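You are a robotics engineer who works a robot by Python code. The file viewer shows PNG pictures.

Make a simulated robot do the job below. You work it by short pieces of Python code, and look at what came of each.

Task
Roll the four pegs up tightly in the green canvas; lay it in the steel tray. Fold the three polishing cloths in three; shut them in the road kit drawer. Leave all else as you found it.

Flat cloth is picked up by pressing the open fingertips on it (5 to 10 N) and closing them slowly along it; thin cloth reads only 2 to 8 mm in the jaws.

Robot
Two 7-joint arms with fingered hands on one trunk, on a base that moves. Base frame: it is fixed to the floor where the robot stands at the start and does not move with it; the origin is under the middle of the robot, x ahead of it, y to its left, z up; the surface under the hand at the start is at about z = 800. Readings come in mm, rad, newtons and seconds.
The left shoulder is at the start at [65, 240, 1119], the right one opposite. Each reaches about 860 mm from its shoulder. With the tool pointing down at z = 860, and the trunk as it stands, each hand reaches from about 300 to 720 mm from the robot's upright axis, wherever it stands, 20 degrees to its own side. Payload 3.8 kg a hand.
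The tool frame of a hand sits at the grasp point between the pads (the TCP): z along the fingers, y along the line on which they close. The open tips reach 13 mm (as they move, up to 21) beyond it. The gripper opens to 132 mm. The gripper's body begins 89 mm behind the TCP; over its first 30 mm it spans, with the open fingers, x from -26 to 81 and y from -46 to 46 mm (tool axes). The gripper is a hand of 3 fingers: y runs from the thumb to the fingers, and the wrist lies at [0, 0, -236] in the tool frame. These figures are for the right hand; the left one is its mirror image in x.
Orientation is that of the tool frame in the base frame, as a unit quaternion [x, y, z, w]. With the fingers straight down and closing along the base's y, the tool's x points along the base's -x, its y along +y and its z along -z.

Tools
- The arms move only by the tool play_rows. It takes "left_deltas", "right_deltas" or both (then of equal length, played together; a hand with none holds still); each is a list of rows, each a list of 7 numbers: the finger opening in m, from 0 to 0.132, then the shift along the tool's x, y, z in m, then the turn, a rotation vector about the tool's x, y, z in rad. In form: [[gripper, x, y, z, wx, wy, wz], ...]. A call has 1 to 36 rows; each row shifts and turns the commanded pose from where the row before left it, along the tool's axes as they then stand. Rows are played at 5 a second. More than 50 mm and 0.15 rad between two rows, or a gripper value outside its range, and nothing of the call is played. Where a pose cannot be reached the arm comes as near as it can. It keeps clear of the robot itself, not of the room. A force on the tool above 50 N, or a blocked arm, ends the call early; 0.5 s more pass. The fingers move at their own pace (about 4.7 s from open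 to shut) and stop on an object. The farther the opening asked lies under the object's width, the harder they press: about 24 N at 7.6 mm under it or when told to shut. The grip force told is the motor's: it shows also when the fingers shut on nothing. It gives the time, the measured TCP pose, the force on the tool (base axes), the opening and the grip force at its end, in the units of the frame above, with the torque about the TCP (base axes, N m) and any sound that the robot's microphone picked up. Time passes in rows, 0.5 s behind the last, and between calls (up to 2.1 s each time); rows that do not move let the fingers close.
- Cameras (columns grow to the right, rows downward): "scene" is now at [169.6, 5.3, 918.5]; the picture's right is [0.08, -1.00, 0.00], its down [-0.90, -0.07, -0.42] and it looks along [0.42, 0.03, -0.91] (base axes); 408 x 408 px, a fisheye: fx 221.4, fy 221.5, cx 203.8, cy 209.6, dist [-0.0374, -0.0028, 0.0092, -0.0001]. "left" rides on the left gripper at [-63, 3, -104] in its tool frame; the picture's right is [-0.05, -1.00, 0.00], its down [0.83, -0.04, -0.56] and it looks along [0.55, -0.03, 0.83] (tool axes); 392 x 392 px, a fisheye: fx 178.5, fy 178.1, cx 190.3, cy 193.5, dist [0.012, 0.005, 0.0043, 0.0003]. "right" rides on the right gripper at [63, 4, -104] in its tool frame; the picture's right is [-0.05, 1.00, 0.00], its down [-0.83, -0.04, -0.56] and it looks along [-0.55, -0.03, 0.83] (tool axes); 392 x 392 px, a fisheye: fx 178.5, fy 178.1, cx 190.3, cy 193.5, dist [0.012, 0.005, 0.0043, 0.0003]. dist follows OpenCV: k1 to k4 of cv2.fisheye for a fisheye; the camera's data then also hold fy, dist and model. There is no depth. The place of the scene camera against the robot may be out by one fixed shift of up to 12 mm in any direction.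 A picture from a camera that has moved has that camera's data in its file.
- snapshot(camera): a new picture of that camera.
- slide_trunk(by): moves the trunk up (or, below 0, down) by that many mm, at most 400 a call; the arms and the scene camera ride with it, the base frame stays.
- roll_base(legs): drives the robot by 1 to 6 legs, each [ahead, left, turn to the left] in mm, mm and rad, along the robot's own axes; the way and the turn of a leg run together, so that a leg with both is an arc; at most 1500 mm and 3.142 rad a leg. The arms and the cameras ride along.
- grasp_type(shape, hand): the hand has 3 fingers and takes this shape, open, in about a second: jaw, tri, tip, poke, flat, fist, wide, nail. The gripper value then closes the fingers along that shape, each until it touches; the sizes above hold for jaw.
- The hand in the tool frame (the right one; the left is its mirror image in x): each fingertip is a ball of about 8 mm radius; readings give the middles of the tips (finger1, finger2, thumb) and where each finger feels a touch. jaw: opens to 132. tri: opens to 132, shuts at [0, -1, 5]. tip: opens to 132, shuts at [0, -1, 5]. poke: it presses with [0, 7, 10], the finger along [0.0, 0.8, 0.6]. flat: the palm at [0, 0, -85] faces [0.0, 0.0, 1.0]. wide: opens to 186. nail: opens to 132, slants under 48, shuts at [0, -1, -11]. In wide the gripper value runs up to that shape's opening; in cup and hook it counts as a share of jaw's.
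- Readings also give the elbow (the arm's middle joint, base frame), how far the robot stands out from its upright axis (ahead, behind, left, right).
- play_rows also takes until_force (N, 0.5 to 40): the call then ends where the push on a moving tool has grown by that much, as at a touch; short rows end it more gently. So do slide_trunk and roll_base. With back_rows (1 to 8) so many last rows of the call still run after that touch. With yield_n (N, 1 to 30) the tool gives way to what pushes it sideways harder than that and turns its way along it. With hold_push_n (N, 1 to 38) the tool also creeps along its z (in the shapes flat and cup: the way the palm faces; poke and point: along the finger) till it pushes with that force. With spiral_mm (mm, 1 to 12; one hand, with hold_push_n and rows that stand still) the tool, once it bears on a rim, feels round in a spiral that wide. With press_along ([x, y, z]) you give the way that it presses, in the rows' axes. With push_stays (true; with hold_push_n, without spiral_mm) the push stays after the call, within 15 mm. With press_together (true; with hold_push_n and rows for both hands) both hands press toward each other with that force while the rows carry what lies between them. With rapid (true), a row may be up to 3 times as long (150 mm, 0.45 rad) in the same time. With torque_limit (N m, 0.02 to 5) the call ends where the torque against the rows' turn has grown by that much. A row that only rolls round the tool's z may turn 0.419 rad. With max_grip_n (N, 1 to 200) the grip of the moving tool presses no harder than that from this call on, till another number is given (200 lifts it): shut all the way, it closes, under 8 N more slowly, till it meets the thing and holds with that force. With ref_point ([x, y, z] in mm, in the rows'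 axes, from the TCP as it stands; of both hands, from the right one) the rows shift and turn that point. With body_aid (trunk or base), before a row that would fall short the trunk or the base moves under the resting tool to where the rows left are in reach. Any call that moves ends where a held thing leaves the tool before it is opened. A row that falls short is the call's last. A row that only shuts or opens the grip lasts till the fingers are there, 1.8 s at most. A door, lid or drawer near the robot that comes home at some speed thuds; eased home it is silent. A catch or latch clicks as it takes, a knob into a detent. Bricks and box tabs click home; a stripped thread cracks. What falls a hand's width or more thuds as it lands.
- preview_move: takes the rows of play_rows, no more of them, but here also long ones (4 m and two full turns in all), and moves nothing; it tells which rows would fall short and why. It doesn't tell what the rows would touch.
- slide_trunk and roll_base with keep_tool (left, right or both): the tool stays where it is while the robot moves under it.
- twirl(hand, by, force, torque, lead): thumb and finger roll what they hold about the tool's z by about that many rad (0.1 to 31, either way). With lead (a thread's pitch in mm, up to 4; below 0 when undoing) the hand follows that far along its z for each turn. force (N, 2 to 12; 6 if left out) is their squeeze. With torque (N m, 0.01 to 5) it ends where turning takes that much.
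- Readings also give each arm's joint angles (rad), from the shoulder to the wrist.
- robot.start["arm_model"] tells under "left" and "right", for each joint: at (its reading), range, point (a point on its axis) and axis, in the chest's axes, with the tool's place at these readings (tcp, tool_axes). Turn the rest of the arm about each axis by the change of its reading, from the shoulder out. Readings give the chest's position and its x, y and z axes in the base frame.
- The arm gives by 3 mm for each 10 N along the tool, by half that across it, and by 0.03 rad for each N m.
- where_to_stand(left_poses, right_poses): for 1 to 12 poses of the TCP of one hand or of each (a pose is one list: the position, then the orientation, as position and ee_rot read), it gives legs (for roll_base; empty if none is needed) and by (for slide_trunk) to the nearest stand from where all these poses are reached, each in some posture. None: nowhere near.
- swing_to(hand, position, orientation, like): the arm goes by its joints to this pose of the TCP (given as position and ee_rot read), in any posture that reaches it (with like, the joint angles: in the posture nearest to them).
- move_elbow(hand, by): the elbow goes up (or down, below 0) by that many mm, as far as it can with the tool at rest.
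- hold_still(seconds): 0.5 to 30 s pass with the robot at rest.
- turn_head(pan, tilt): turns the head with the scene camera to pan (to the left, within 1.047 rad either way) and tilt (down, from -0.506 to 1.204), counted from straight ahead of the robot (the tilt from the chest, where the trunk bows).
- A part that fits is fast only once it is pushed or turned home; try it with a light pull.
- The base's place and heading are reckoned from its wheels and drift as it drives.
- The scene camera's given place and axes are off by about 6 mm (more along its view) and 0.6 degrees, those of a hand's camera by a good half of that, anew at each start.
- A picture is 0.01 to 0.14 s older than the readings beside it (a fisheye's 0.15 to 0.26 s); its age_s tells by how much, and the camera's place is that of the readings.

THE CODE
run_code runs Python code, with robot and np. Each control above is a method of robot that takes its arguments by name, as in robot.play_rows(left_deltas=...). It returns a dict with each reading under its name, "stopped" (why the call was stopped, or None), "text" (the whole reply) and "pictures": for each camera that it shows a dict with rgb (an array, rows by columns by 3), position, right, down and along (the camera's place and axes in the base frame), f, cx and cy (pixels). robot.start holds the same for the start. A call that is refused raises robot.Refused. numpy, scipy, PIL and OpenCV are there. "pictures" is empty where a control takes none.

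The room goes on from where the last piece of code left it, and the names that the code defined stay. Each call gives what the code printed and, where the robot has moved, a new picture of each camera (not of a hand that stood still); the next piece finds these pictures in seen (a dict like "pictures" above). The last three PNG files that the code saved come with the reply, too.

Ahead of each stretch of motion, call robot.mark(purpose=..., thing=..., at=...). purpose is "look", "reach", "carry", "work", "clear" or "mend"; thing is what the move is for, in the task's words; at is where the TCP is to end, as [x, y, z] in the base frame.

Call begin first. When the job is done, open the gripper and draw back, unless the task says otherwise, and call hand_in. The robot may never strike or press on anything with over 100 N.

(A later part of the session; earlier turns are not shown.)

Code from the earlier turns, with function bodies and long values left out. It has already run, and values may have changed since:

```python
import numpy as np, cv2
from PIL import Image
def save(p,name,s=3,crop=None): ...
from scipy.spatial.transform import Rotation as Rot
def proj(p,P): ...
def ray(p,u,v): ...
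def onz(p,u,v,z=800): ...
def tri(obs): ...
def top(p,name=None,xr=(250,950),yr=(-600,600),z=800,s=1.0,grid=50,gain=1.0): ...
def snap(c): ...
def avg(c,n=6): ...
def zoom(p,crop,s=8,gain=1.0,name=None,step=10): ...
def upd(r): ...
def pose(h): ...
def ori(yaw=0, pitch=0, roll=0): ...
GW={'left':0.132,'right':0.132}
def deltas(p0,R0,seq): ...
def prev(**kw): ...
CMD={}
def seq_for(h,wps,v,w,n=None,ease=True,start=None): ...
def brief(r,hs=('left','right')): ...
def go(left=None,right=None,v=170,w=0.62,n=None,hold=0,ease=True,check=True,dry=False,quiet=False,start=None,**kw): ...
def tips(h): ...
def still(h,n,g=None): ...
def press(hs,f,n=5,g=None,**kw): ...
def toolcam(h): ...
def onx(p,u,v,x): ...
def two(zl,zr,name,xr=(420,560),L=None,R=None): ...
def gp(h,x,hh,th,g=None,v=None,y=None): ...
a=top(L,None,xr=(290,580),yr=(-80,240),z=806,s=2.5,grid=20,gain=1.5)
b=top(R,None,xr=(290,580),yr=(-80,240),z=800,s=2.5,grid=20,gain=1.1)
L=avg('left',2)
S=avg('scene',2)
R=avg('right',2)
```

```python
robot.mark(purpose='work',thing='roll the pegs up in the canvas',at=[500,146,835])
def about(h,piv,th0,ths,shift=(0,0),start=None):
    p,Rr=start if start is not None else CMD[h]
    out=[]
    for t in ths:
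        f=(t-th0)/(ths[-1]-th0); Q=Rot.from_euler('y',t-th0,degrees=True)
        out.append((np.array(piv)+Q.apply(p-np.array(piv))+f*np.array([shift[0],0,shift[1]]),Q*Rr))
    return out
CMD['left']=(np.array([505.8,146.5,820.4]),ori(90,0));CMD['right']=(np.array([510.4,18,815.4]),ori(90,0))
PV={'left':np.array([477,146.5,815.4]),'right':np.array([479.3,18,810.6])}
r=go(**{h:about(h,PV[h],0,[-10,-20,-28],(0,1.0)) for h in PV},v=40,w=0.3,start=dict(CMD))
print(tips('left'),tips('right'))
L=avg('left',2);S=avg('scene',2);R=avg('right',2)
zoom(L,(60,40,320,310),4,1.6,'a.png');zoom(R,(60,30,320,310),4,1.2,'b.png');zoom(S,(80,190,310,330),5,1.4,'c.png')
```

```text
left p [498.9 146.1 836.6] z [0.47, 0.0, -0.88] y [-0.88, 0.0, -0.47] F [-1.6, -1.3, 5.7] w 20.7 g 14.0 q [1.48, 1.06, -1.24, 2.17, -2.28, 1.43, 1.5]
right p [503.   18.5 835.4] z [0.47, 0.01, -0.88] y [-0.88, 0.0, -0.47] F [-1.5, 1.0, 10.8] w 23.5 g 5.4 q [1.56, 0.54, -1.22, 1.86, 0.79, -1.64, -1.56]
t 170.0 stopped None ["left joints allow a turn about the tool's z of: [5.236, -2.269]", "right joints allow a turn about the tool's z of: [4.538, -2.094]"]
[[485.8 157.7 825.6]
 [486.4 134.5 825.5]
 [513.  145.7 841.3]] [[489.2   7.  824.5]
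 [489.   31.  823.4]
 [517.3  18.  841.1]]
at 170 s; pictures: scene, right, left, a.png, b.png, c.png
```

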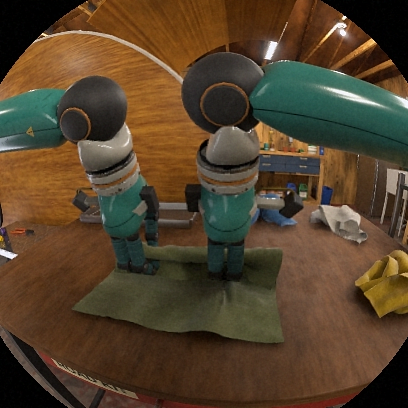

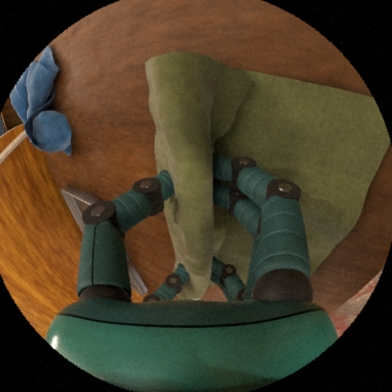

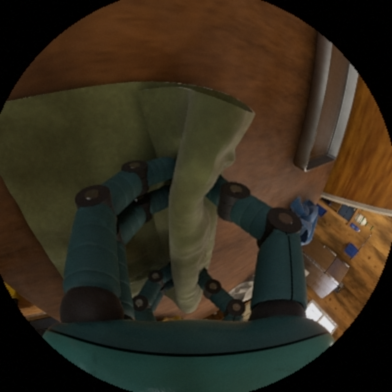

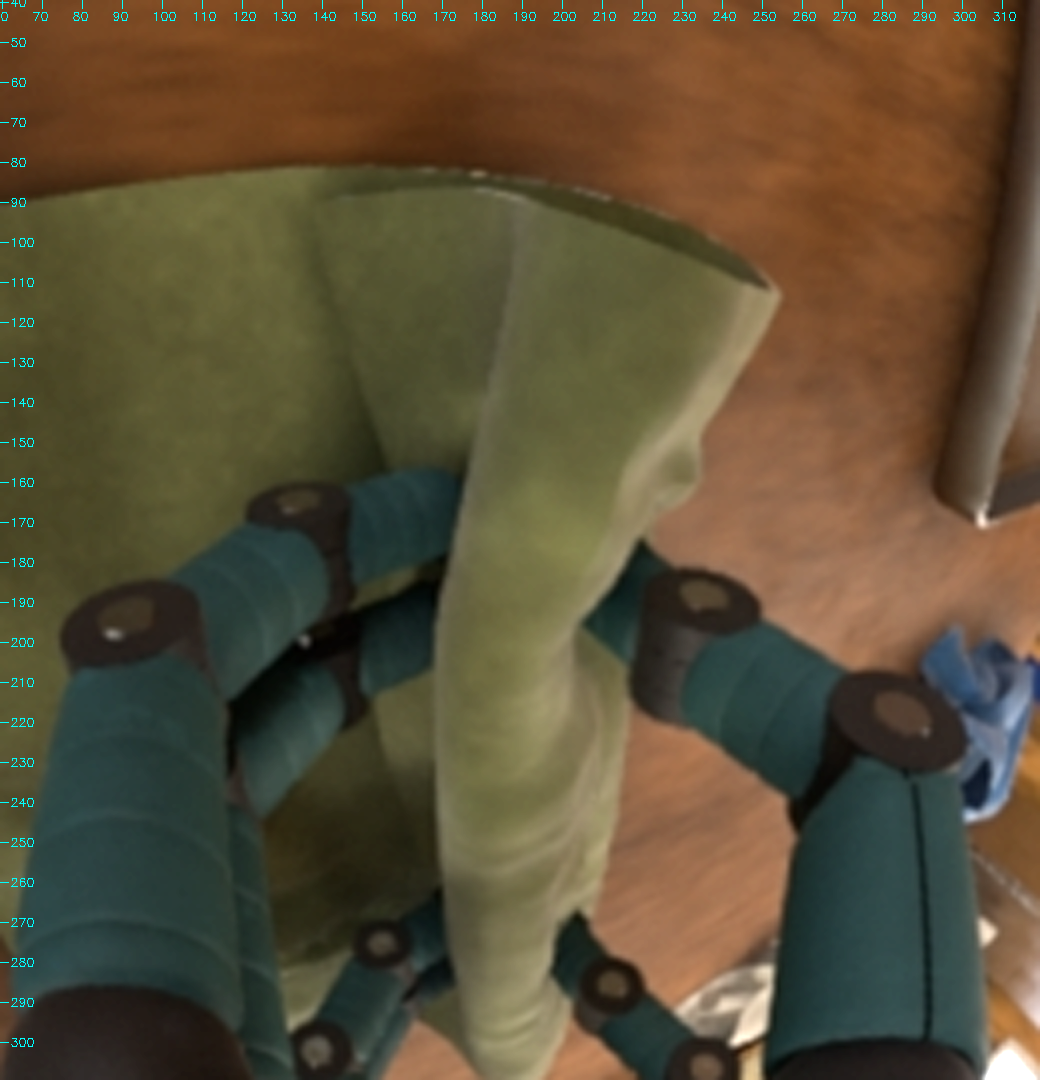

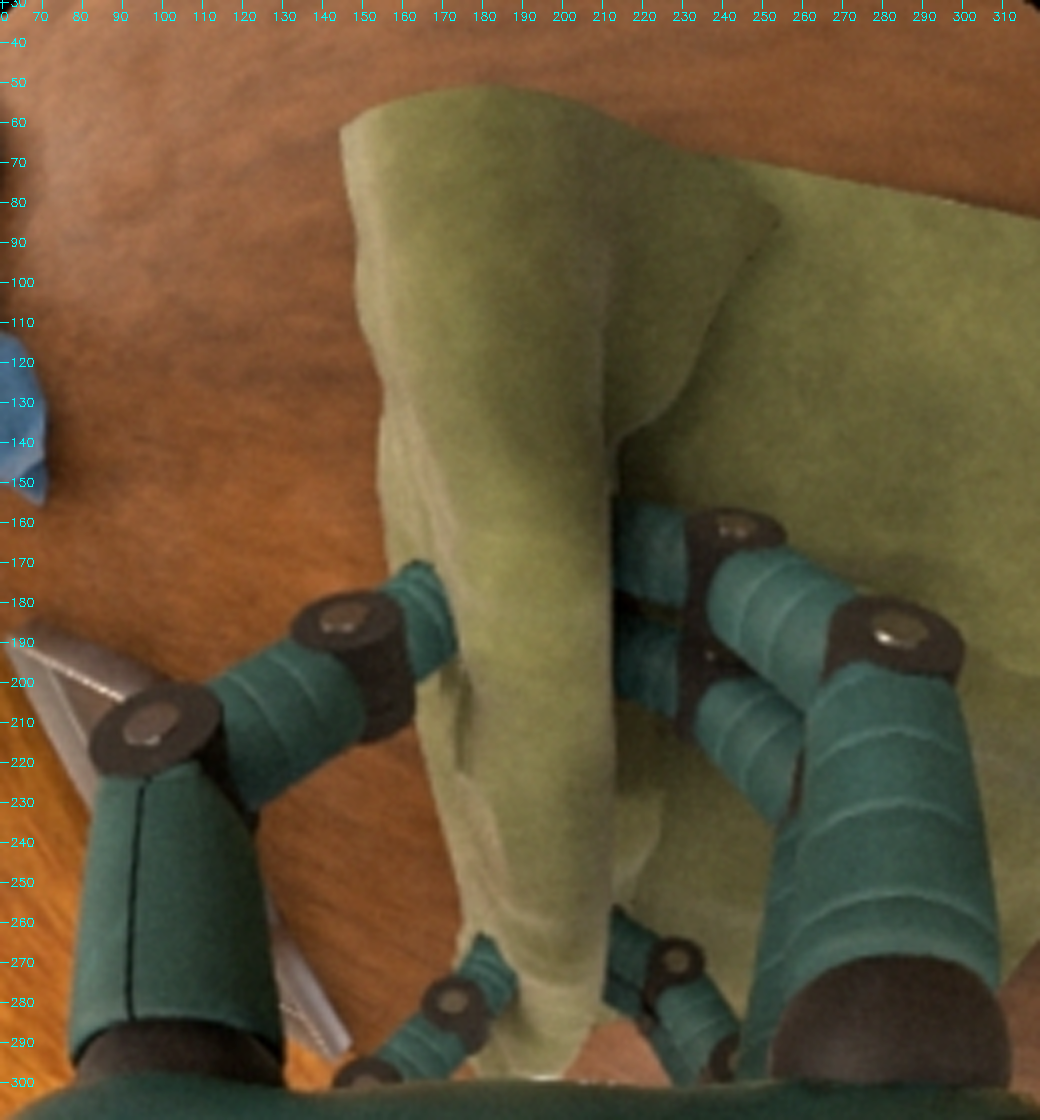

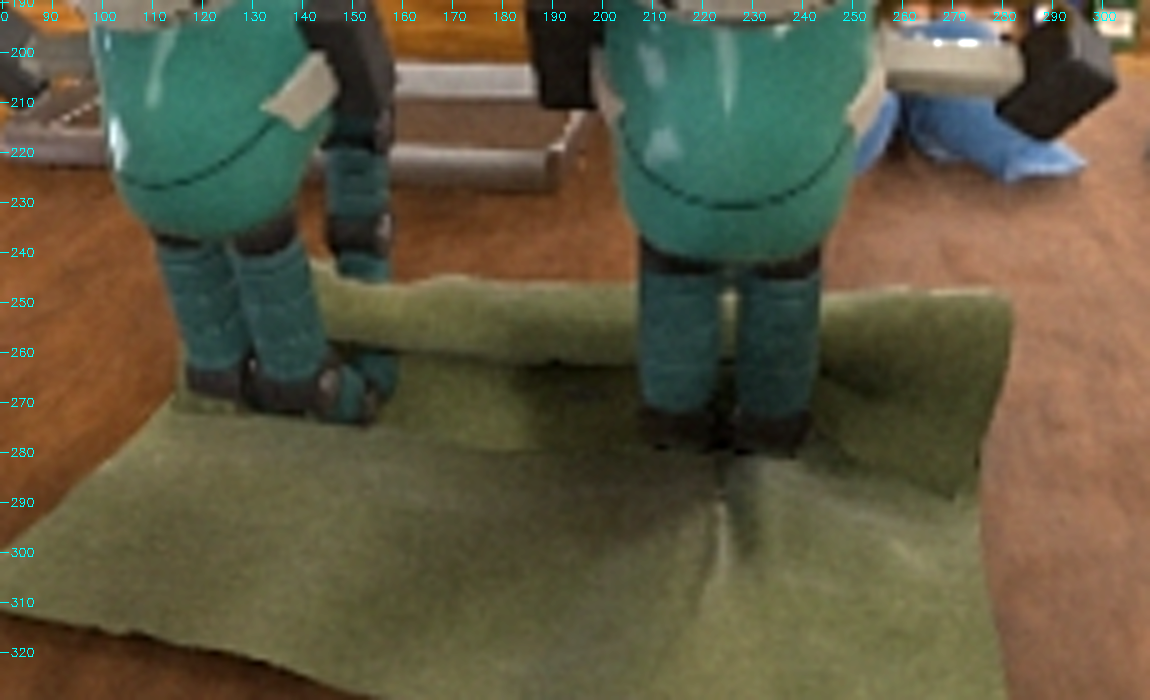

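```python
DX={'left':-4.0,'right':0.0}
W={h:[gp(h,503,31,-30),gp(h,490,31,-44),gp(h,478,27,-52)] for h in('left','right')}
r=go(**W,v=35,w=0.3,start=dict(CMD),max_grip_n=12)
print(tips('left'),tips('right'))
L=avg('left',2);S=avg('scene',2);R=avg('right',2)
zoom(L,(60,40,320,310),4,1.6,'a.png');zoom(R,(60,30,320,310),4,1.2,'b.png');zoom(S,(80,190,310,330),5,1.4,'c.png')
```

```text
left p [469.3 146.  834.8] z [0.79, -0.0, -0.62] y [-0.62, 0.0, -0.79] F [-0.2, -4.3, 0.6] w 3.9 g 10.7 q [2.07, 0.84, -2.26, 2.41, -2.86, 1.46, 2.46]
right p [473.2  18.6 833.8] z [0.79, 0.01, -0.61] y [-0.61, 0.01, -0.79] F [-1.0, 1.6, 6.8] w 7.0 g 11.2 q [1.53, 0.48, -1.48, 2.08, 0.27, -1.82, -1.28]
t 172.6 stopped None ["left joints allow a turn about the tool's z of: [5.76, -0.524]", "right joints allow a turn about the tool's z of: [3.84, -3.142]"]
[[466.8 157.8 826. ]
 [467.  133.9 826.3]
 [474.5 145.9 838. ]] [[470.5   6.8 824.8]
 [470.1  30.7 824.9]
 [480.1  18.7 838.3]]
at 173 s; pictures: scene, right, left, a.png, b.png, c.png
```

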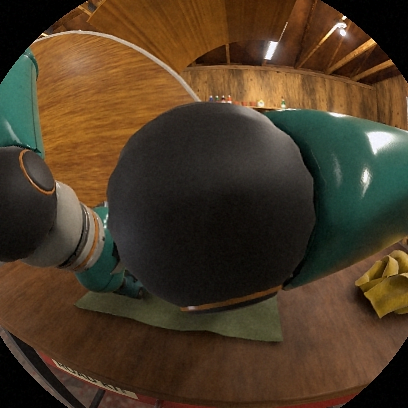

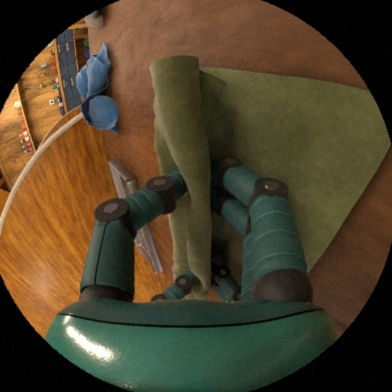

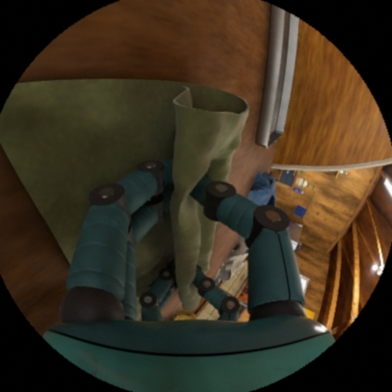

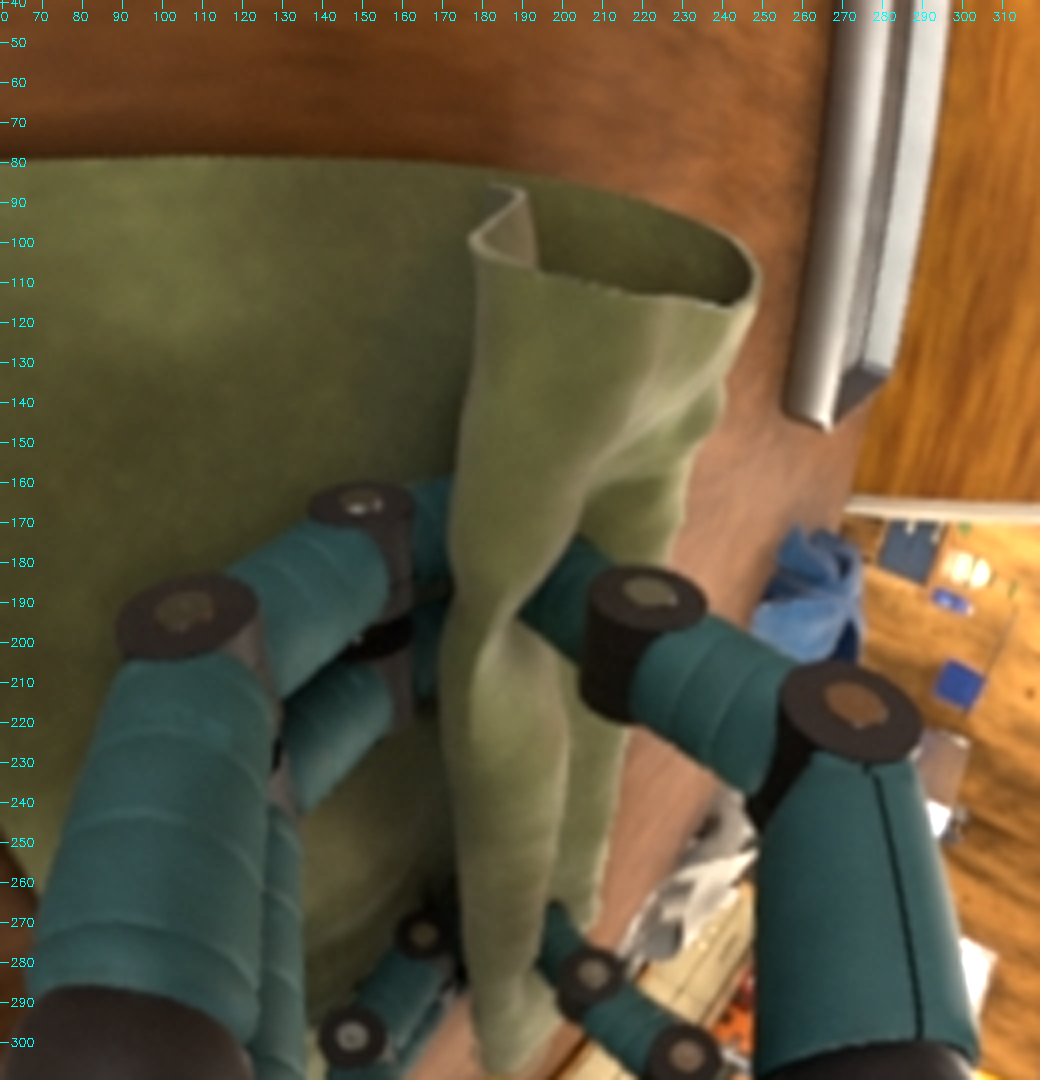

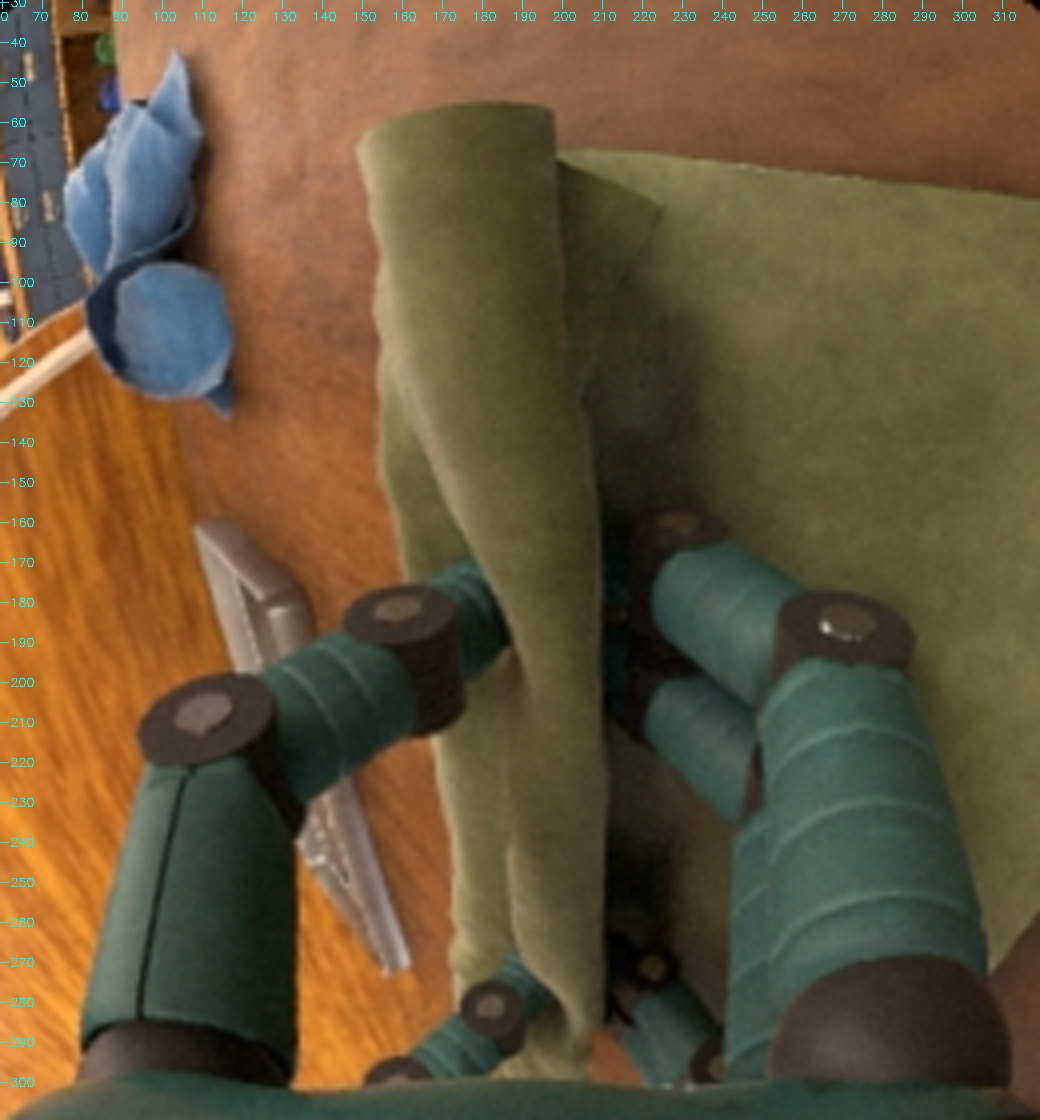

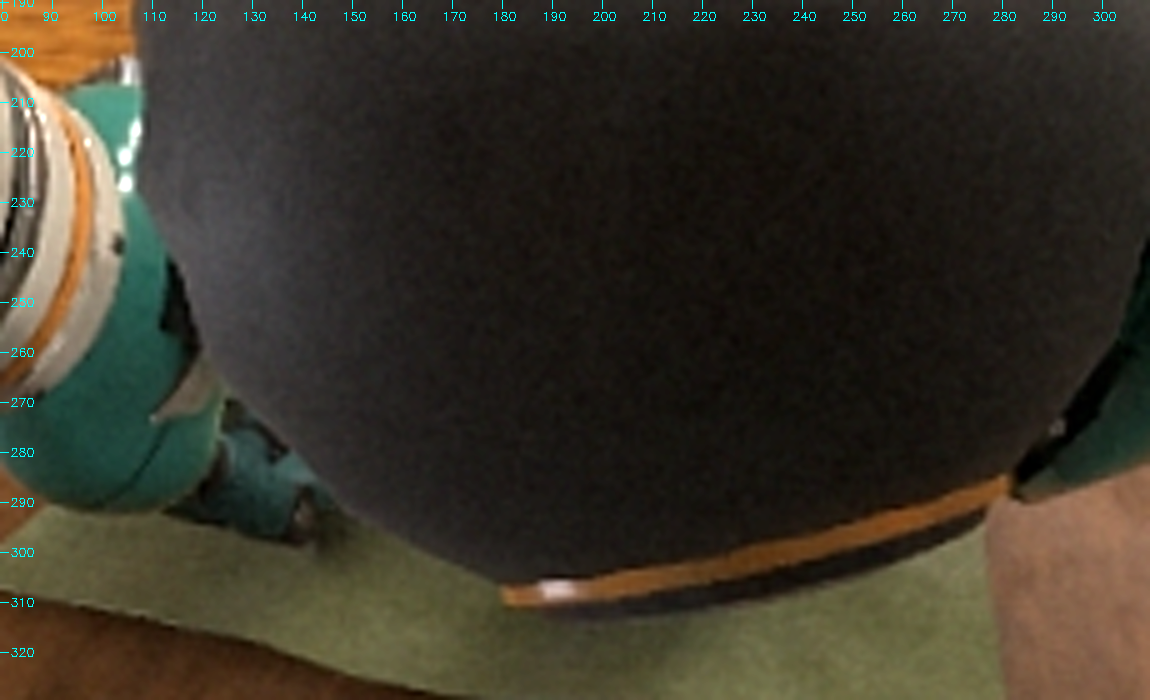

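```python
robot.mark(purpose='mend',thing='the slack flap, laid back to set the pegs right',at=[585,146,830])
YH={'left':144,'right':20}
W={h:[gp(h,480,48,-42),gp(h,505,72,-20),gp(h,545,72,-5)] for h in('left','right')}
r=go(**W,v=70,w=0.5,start=dict(CMD))
L=avg('left',2);S=avg('scene',2);R=avg('right',2)
zoom(L,(60,40,320,310),4,1.6,'a.png');zoom(R,(60,30,320,310),4,1.2,'b.png');zoom(S,(80,190,310,350),5,1.4,'c.png')
```

```text
left p [540.4 143.5 881.5] z [0.08, 0.0, -1.0] y [-1.0, -0.0, -0.08] F [-0.2, -0.1, -0.5] w 2.0 g 12.2 q [2.25, 0.94, -2.04, 1.67, -1.24, 1.01, 1.02]
right p [544.4  20.3 877. ] z [0.08, 0.0, -1.0] y [-1.0, -0.0, -0.08] F [0.3, 0.0, -0.3] w 3.1 g 12.0 q [1.68, 0.45, -1.02, 1.34, 1.24, -1.71, -1.97]
t 175.8 stopped None ["left joints allow a turn about the tool's z of: [4.014, -2.269]", "right joints allow a turn about the tool's z of: [5.061, -1.047]"]
at 176 s; pictures: scene, right, left, a.png, b.png, c.png
```

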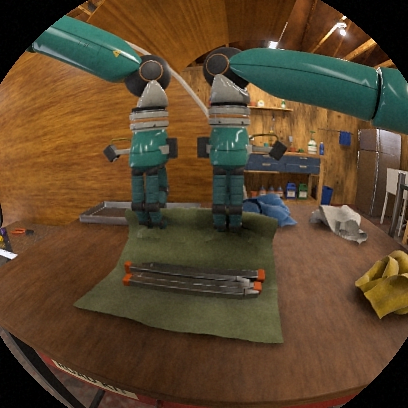

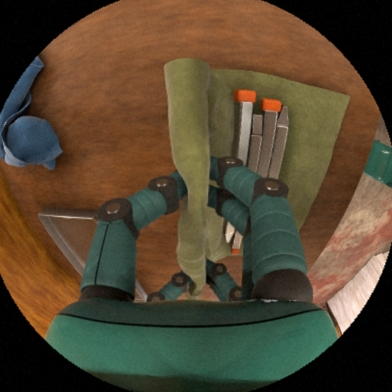

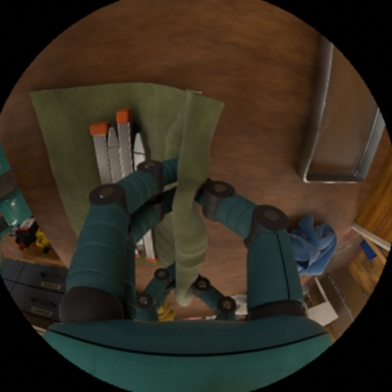

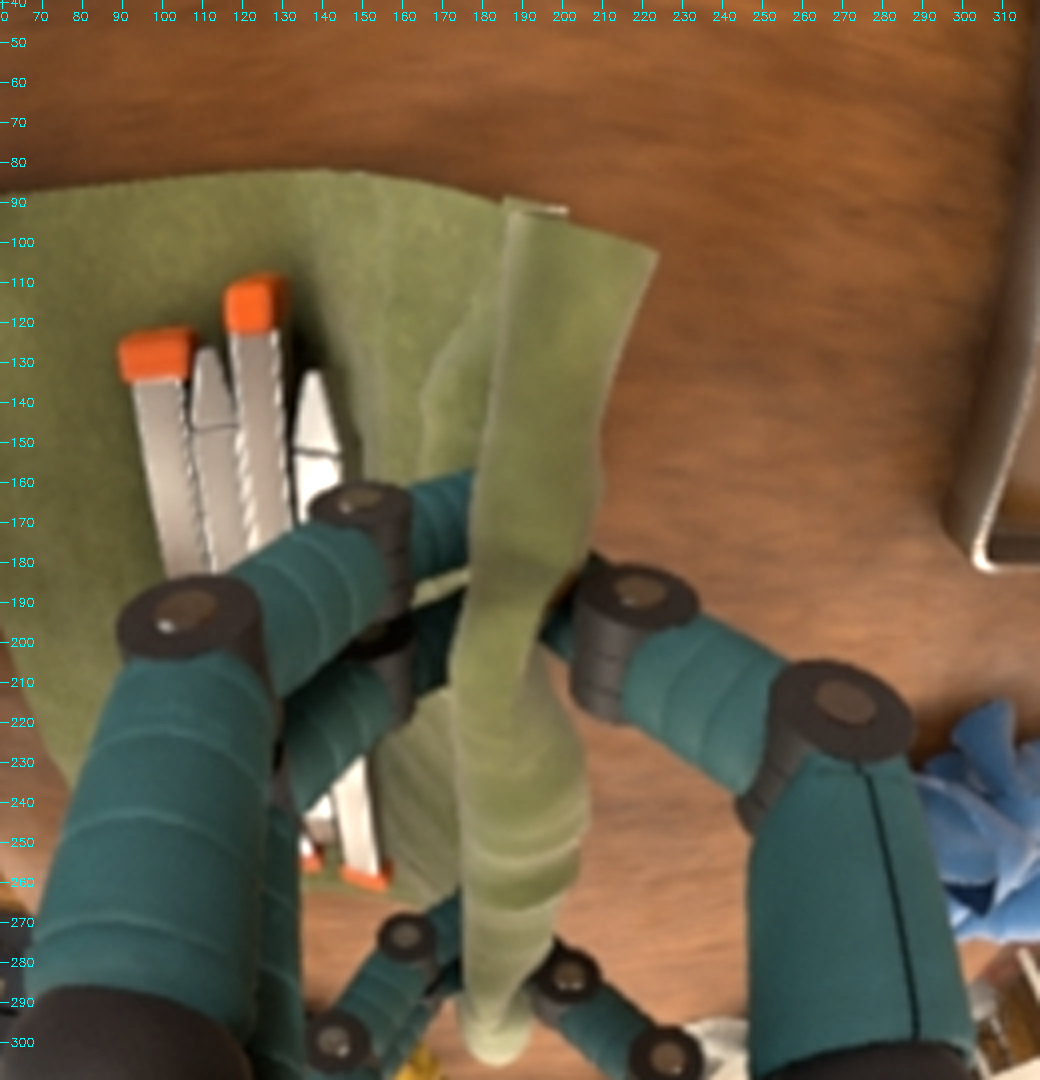

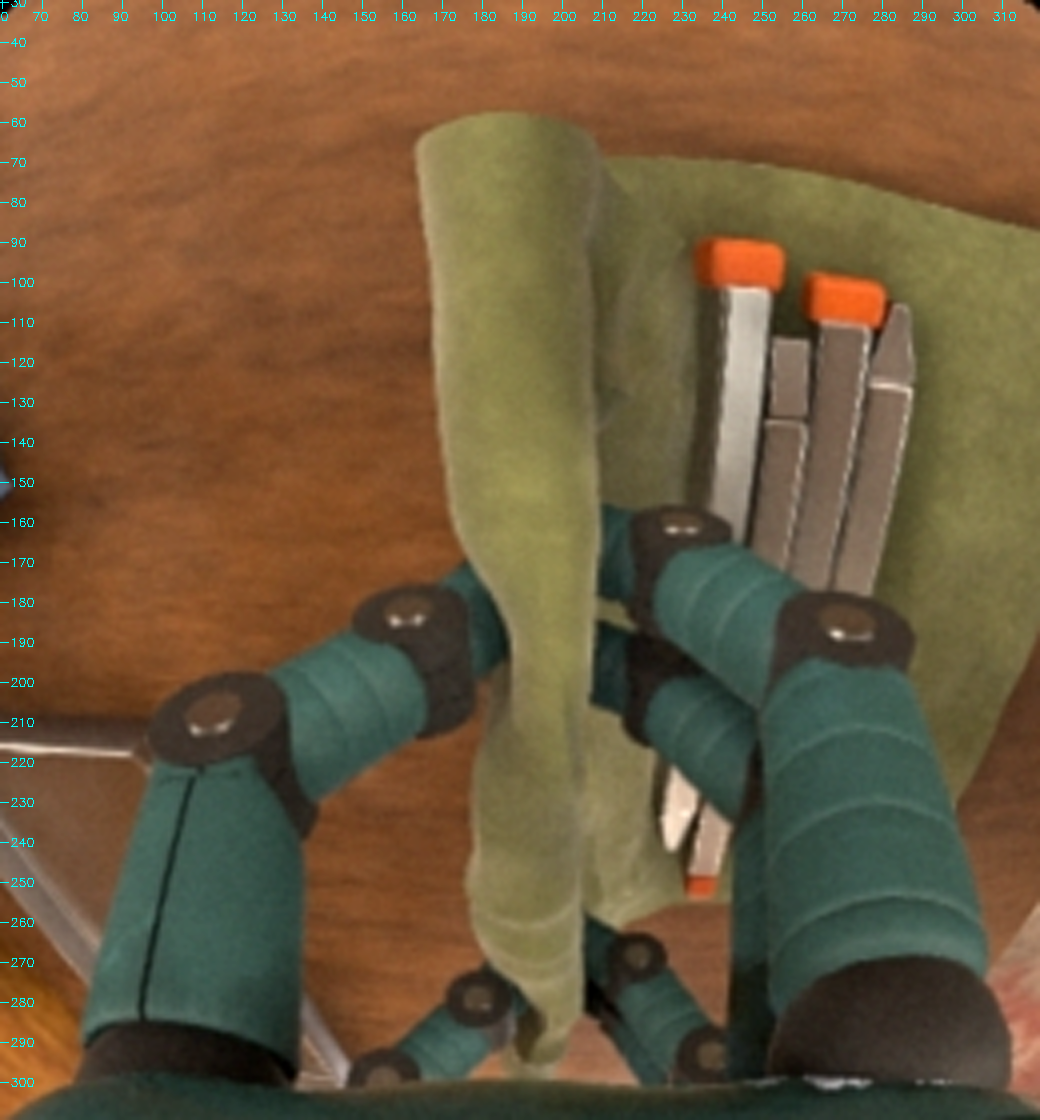

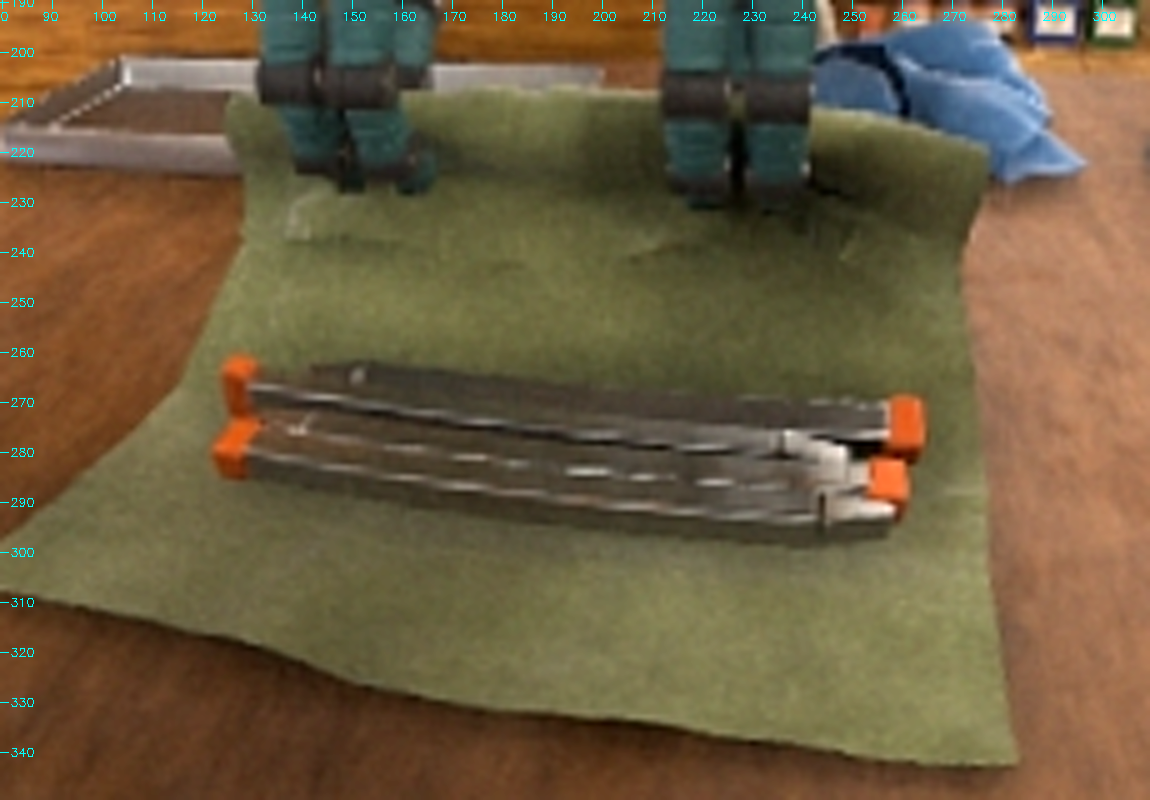

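```python
W={h:[gp(h,578,52,2),gp(h,600,24,8)] for h in('left','right')}
r=go(**W,v=70,w=0.5,start=dict(CMD),quiet=True)
robot.mark(purpose='clear',thing='the far part of the canvas',at=[560,144,885])
W={h:[gp(h,603,25,8,46,6),gp(h,606,80,5,46,70)] for h in('left','right')}
r=go(**W,v=70,w=0.5,start=dict(CMD),hold=1)
L=avg('left',2);S=avg('scene',2);R=avg('right',2)
a=top(L,None,xr=(340,700),yr=(-80,240),z=812,s=2.5,grid=20,gain=1.5);b=top(R,None,xr=(340,700),yr=(-80,240),z=806,s=2.5,grid=20,gain=1.1)
Image.fromarray(np.hstack([a,b])).save('a.png');zoom(S,(70,200,310,350),5,1.4,'c.png')
```

```text
left p [602.8 143.7 889.5] z [-0.09, 0.0, -1.0] y [-1.0, -0.0, 0.09] F [0.1, 0.7, 0.0] w 45.1 g 0.0 q [2.11, 0.74, -1.91, 1.09, -1.02, 1.32, 0.64]
right p [606.4  19.8 885. ] z [-0.09, 0.01, -1.0] y [-1.0, -0.0, 0.09] F [0.4, -0.1, -0.1] w 44.2 g 0.1 q [1.89, 0.22, -1.09, 0.56, 1.42, -1.68, -2.43]
t 180.9 stopped None ["left joints allow a turn about the tool's z of: [3.665, -2.618]", "right joints allow a turn about the tool's z of: [5.411, -0.524]"]
at 181 s; pictures: scene, right, left, a.png, c.png
```

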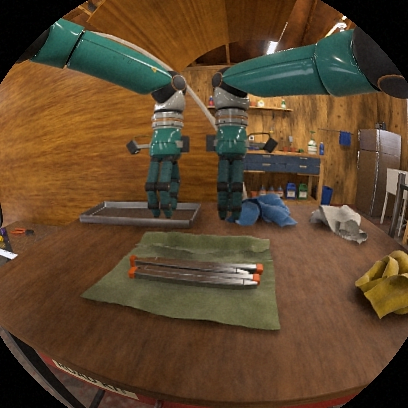

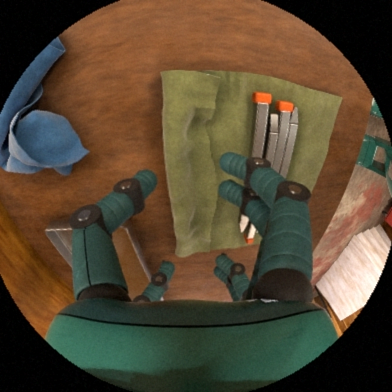

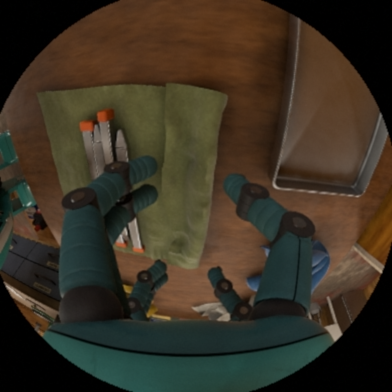

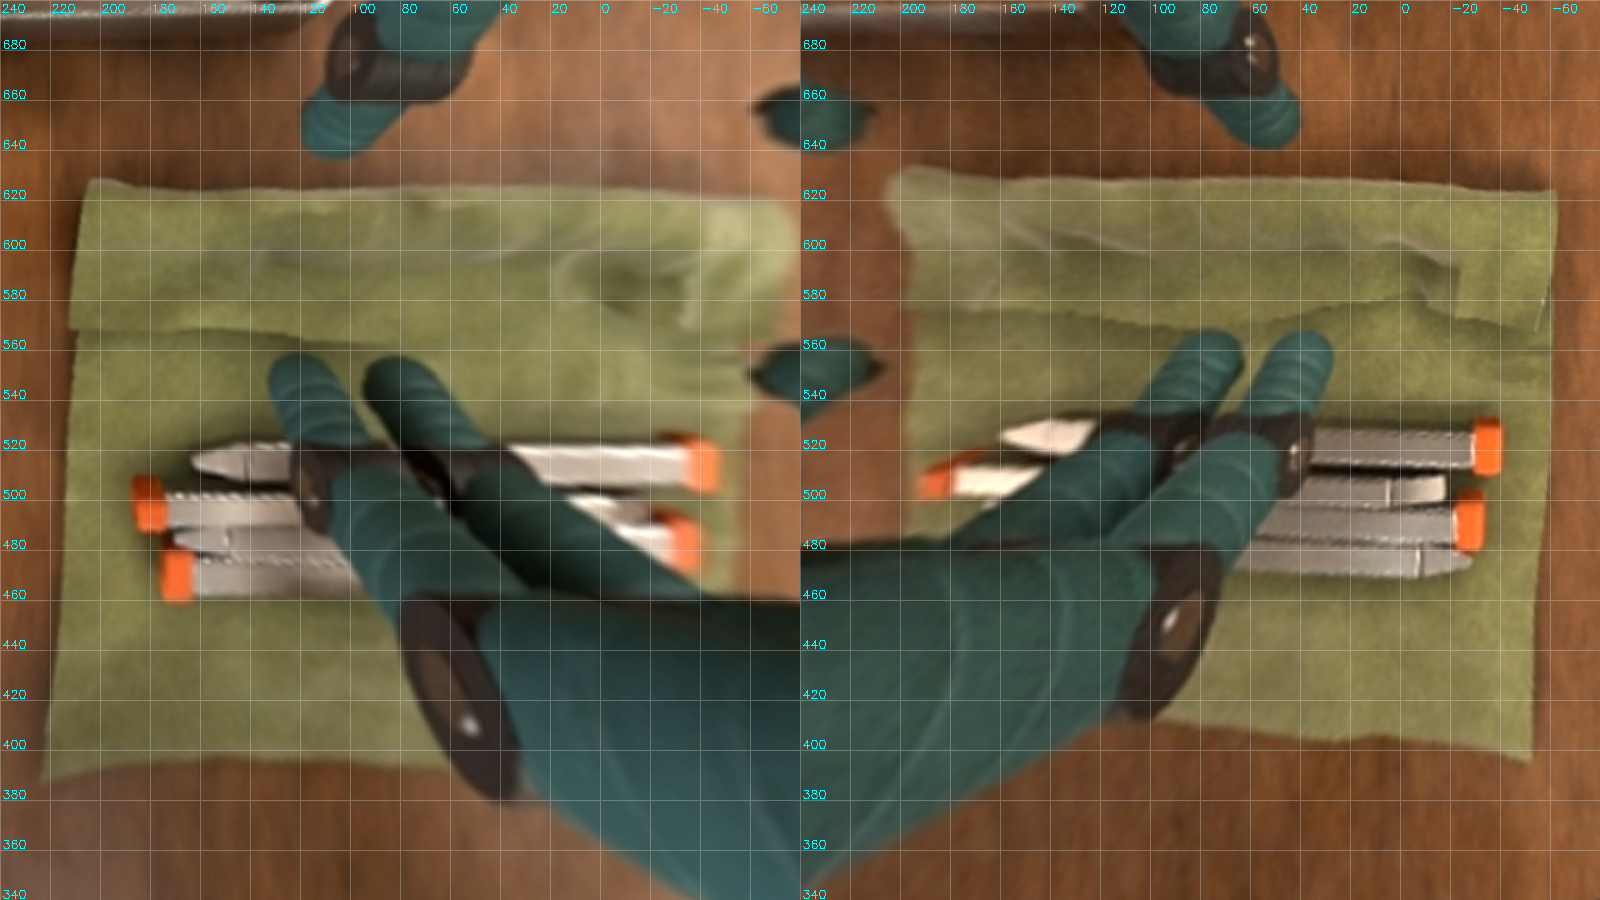

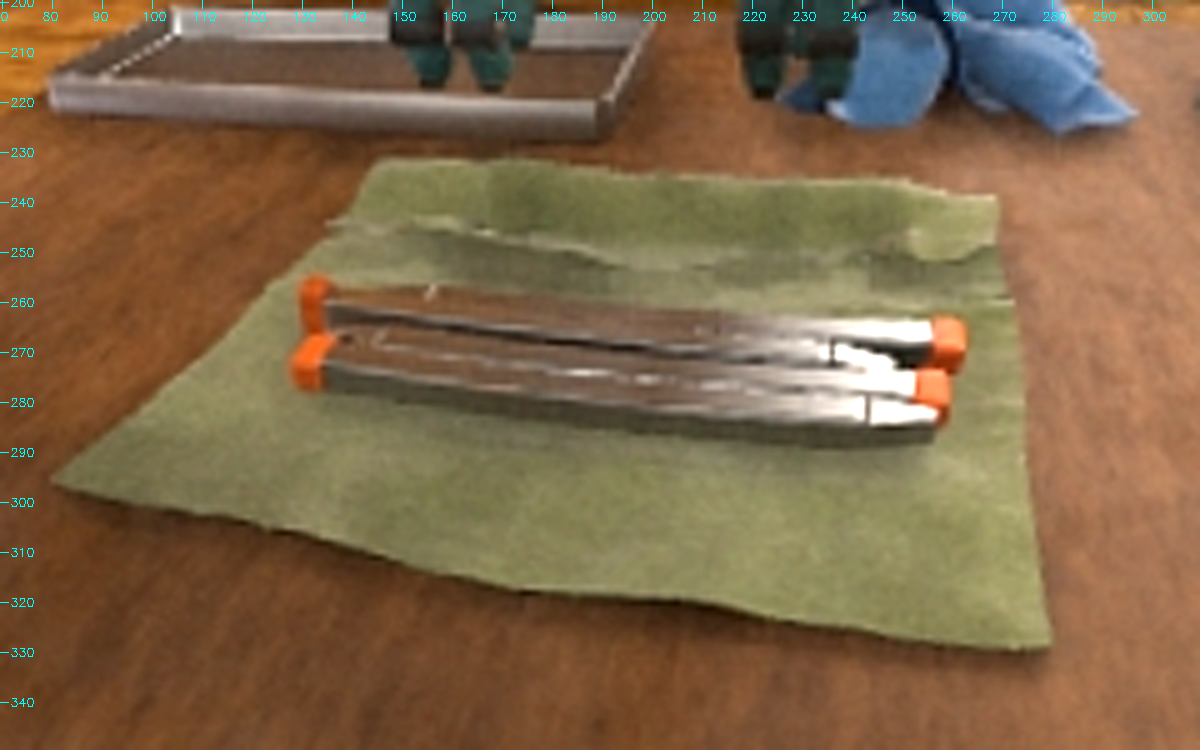

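```python
robot.mark(purpose='mend',thing='the row of pegs, to stack it two by two',at=[494,80,850])
r=go(left=[([560,130,885],ori(90,2),2),([494,80,850],ori(90,1),2)],right=[([540,-20,880],ori(90,0),26),([425,-55,860],ori(90,-1),26)],v=130,hold=2,max_grip_n=5)
print(r['left_fingertips'])
L=avg('left',3);S=avg('scene',2);R=avg('right',3)
top(L,'a.png',xr=(440,560),yr=(-60,220),z=819,s=4,grid=10,gain=1.5);top(R,'b.png',xr=(360,560),yr=(-80,220),z=801,s=3.5,grid=20,gain=1.1)
```

```text
left p [493.9  80.  849.7] z [-0.02, 0.0, -1.0] y [-1.0, -0.0, 0.02] F [0.0, 0.2, 0.0] w 0.0 g 3.0 q [2.23, 0.78, -2.02, 1.68, -1.18, 1.0, 1.15]
right p [424.7 -54.4 859.7] z [0.02, -0.0, -1.0] y [-1.0, 0.01, -0.02] F [0.2, 0.1, 0.1] w 24.9 g 0.0 q [1.58, 0.76, -1.11, 1.96, 1.39, -1.68, -1.64]
t 183.4 stopped None ['left_mean force: [0.04, 0.15, 0.02]', 'right_mean force: [0.17, -0.05, -0.01]', "left joints allow a turn about the tool's z of: [4.189, -2.269]", "right joints allow a turn about the tool's z of: [4.712, -1.396]"]
[[-12.1, 5.2, 5.4], [11.7, 5.9, 4.2], [-0.8, -3.3, 4.4]]
at 183 s; pictures: scene, right, left, a.png, b.png
```

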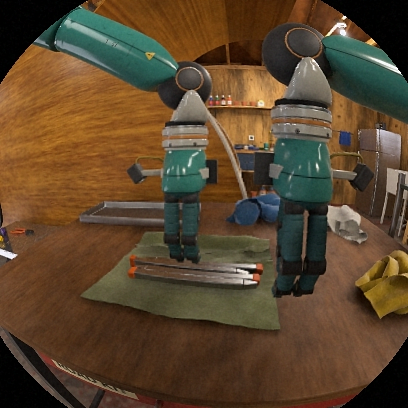

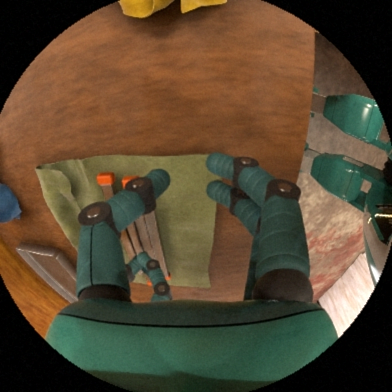

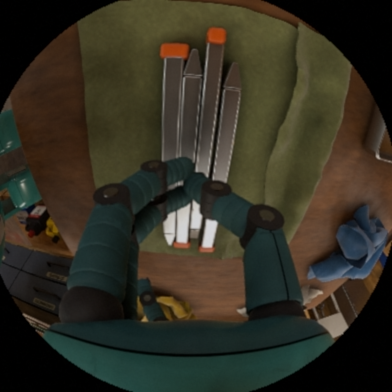

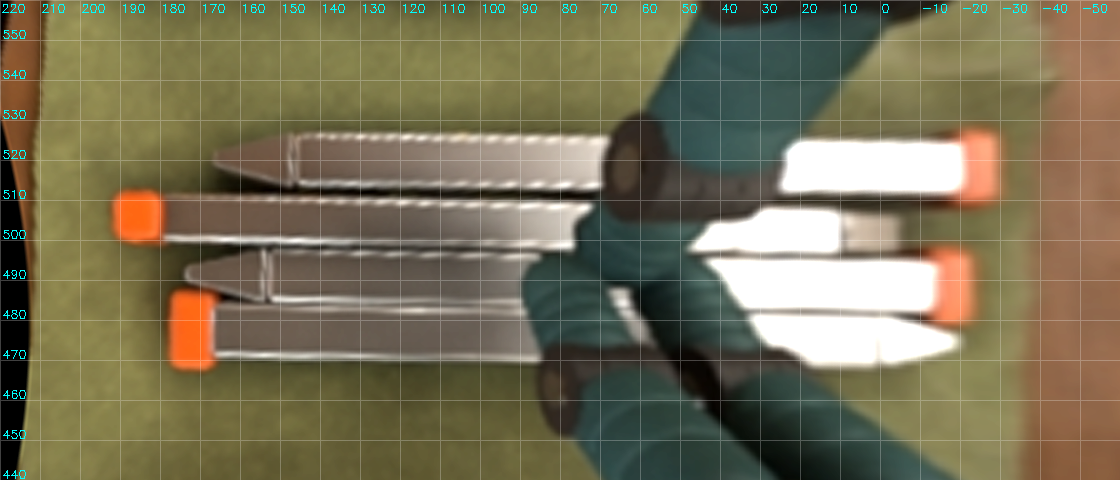

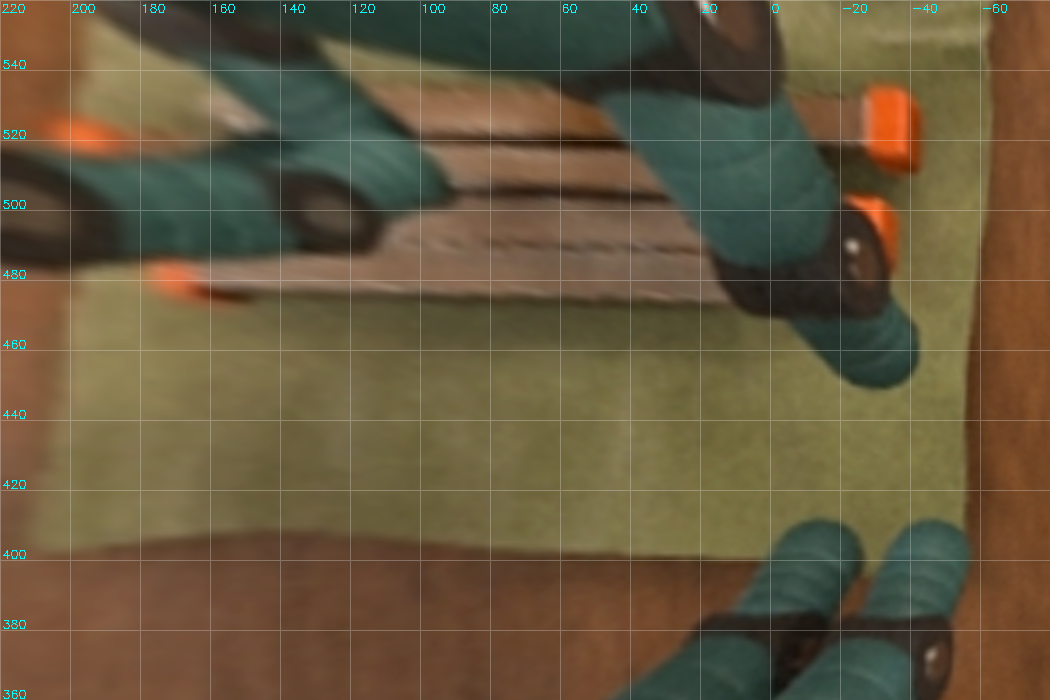

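```python
r=go(left=[([497.5,80,835],ori(90,0),2)],v=50,quiet=True)
r=press(('left',),4,7)
rows=[[g/1000,0,0.0026,0,0,0,0] for g in (12,12,17,22)]+[[0.022,0,0,0,0,0,0]]
r=upd(robot.play_rows(left_deltas=rows,hold_push_n=4)); GW['left']=0.022; brief(r,('left',)); print(tips('left'))
L=avg('left',2);S=avg('scene',2)
top(L,'a.png',xr=(420,560),yr=(-60,220),z=819,s=4,grid=10,gain=1.5);zoom(S,(70,200,310,350),5,1.4,'c.png')
```

```text
left p [497.6  80.1 834.1] z [0.0, -0.0, -1.0] y [-1.0, 0.01, -0.0] F [0.7, 0.6, 4.0] w 0.0 g 4.7 q [2.2, 0.76, -2.03, 1.68, -1.22, 0.96, 1.16]
t 186.0 stopped None ['left_mean force: [0.51, 0.57, 3.27]', 'left_touch: [-, -, [-3.3, -1.8, 8.4]]', 'right_mean force: [0.23, -0.07, 0.0]', "left joints allow a turn about the tool's z of: [4.189, -2.269]"]
left p [487.3  79.4 834.8] z [0.01, -0.01, -1.0] y [-1.0, 0.01, -0.01] F [0.6, 0.2, 4.7] w 26.3 g 0.1 q [2.22, 0.77, -2.04, 1.73, -1.24, 0.94, 1.2]
t 187.5 stopped None ['left_touch: [-, -, [-3.9, -26.6, 14.2]]', "left joints allow a turn about the tool's z of: [4.189, -2.094]"]
[[468.6  92.  830.1]
 [467.8  67.1 829. ]
 [513.1  79.  830. ]]
at 188 s; pictures: scene, left, a.png, c.png
```

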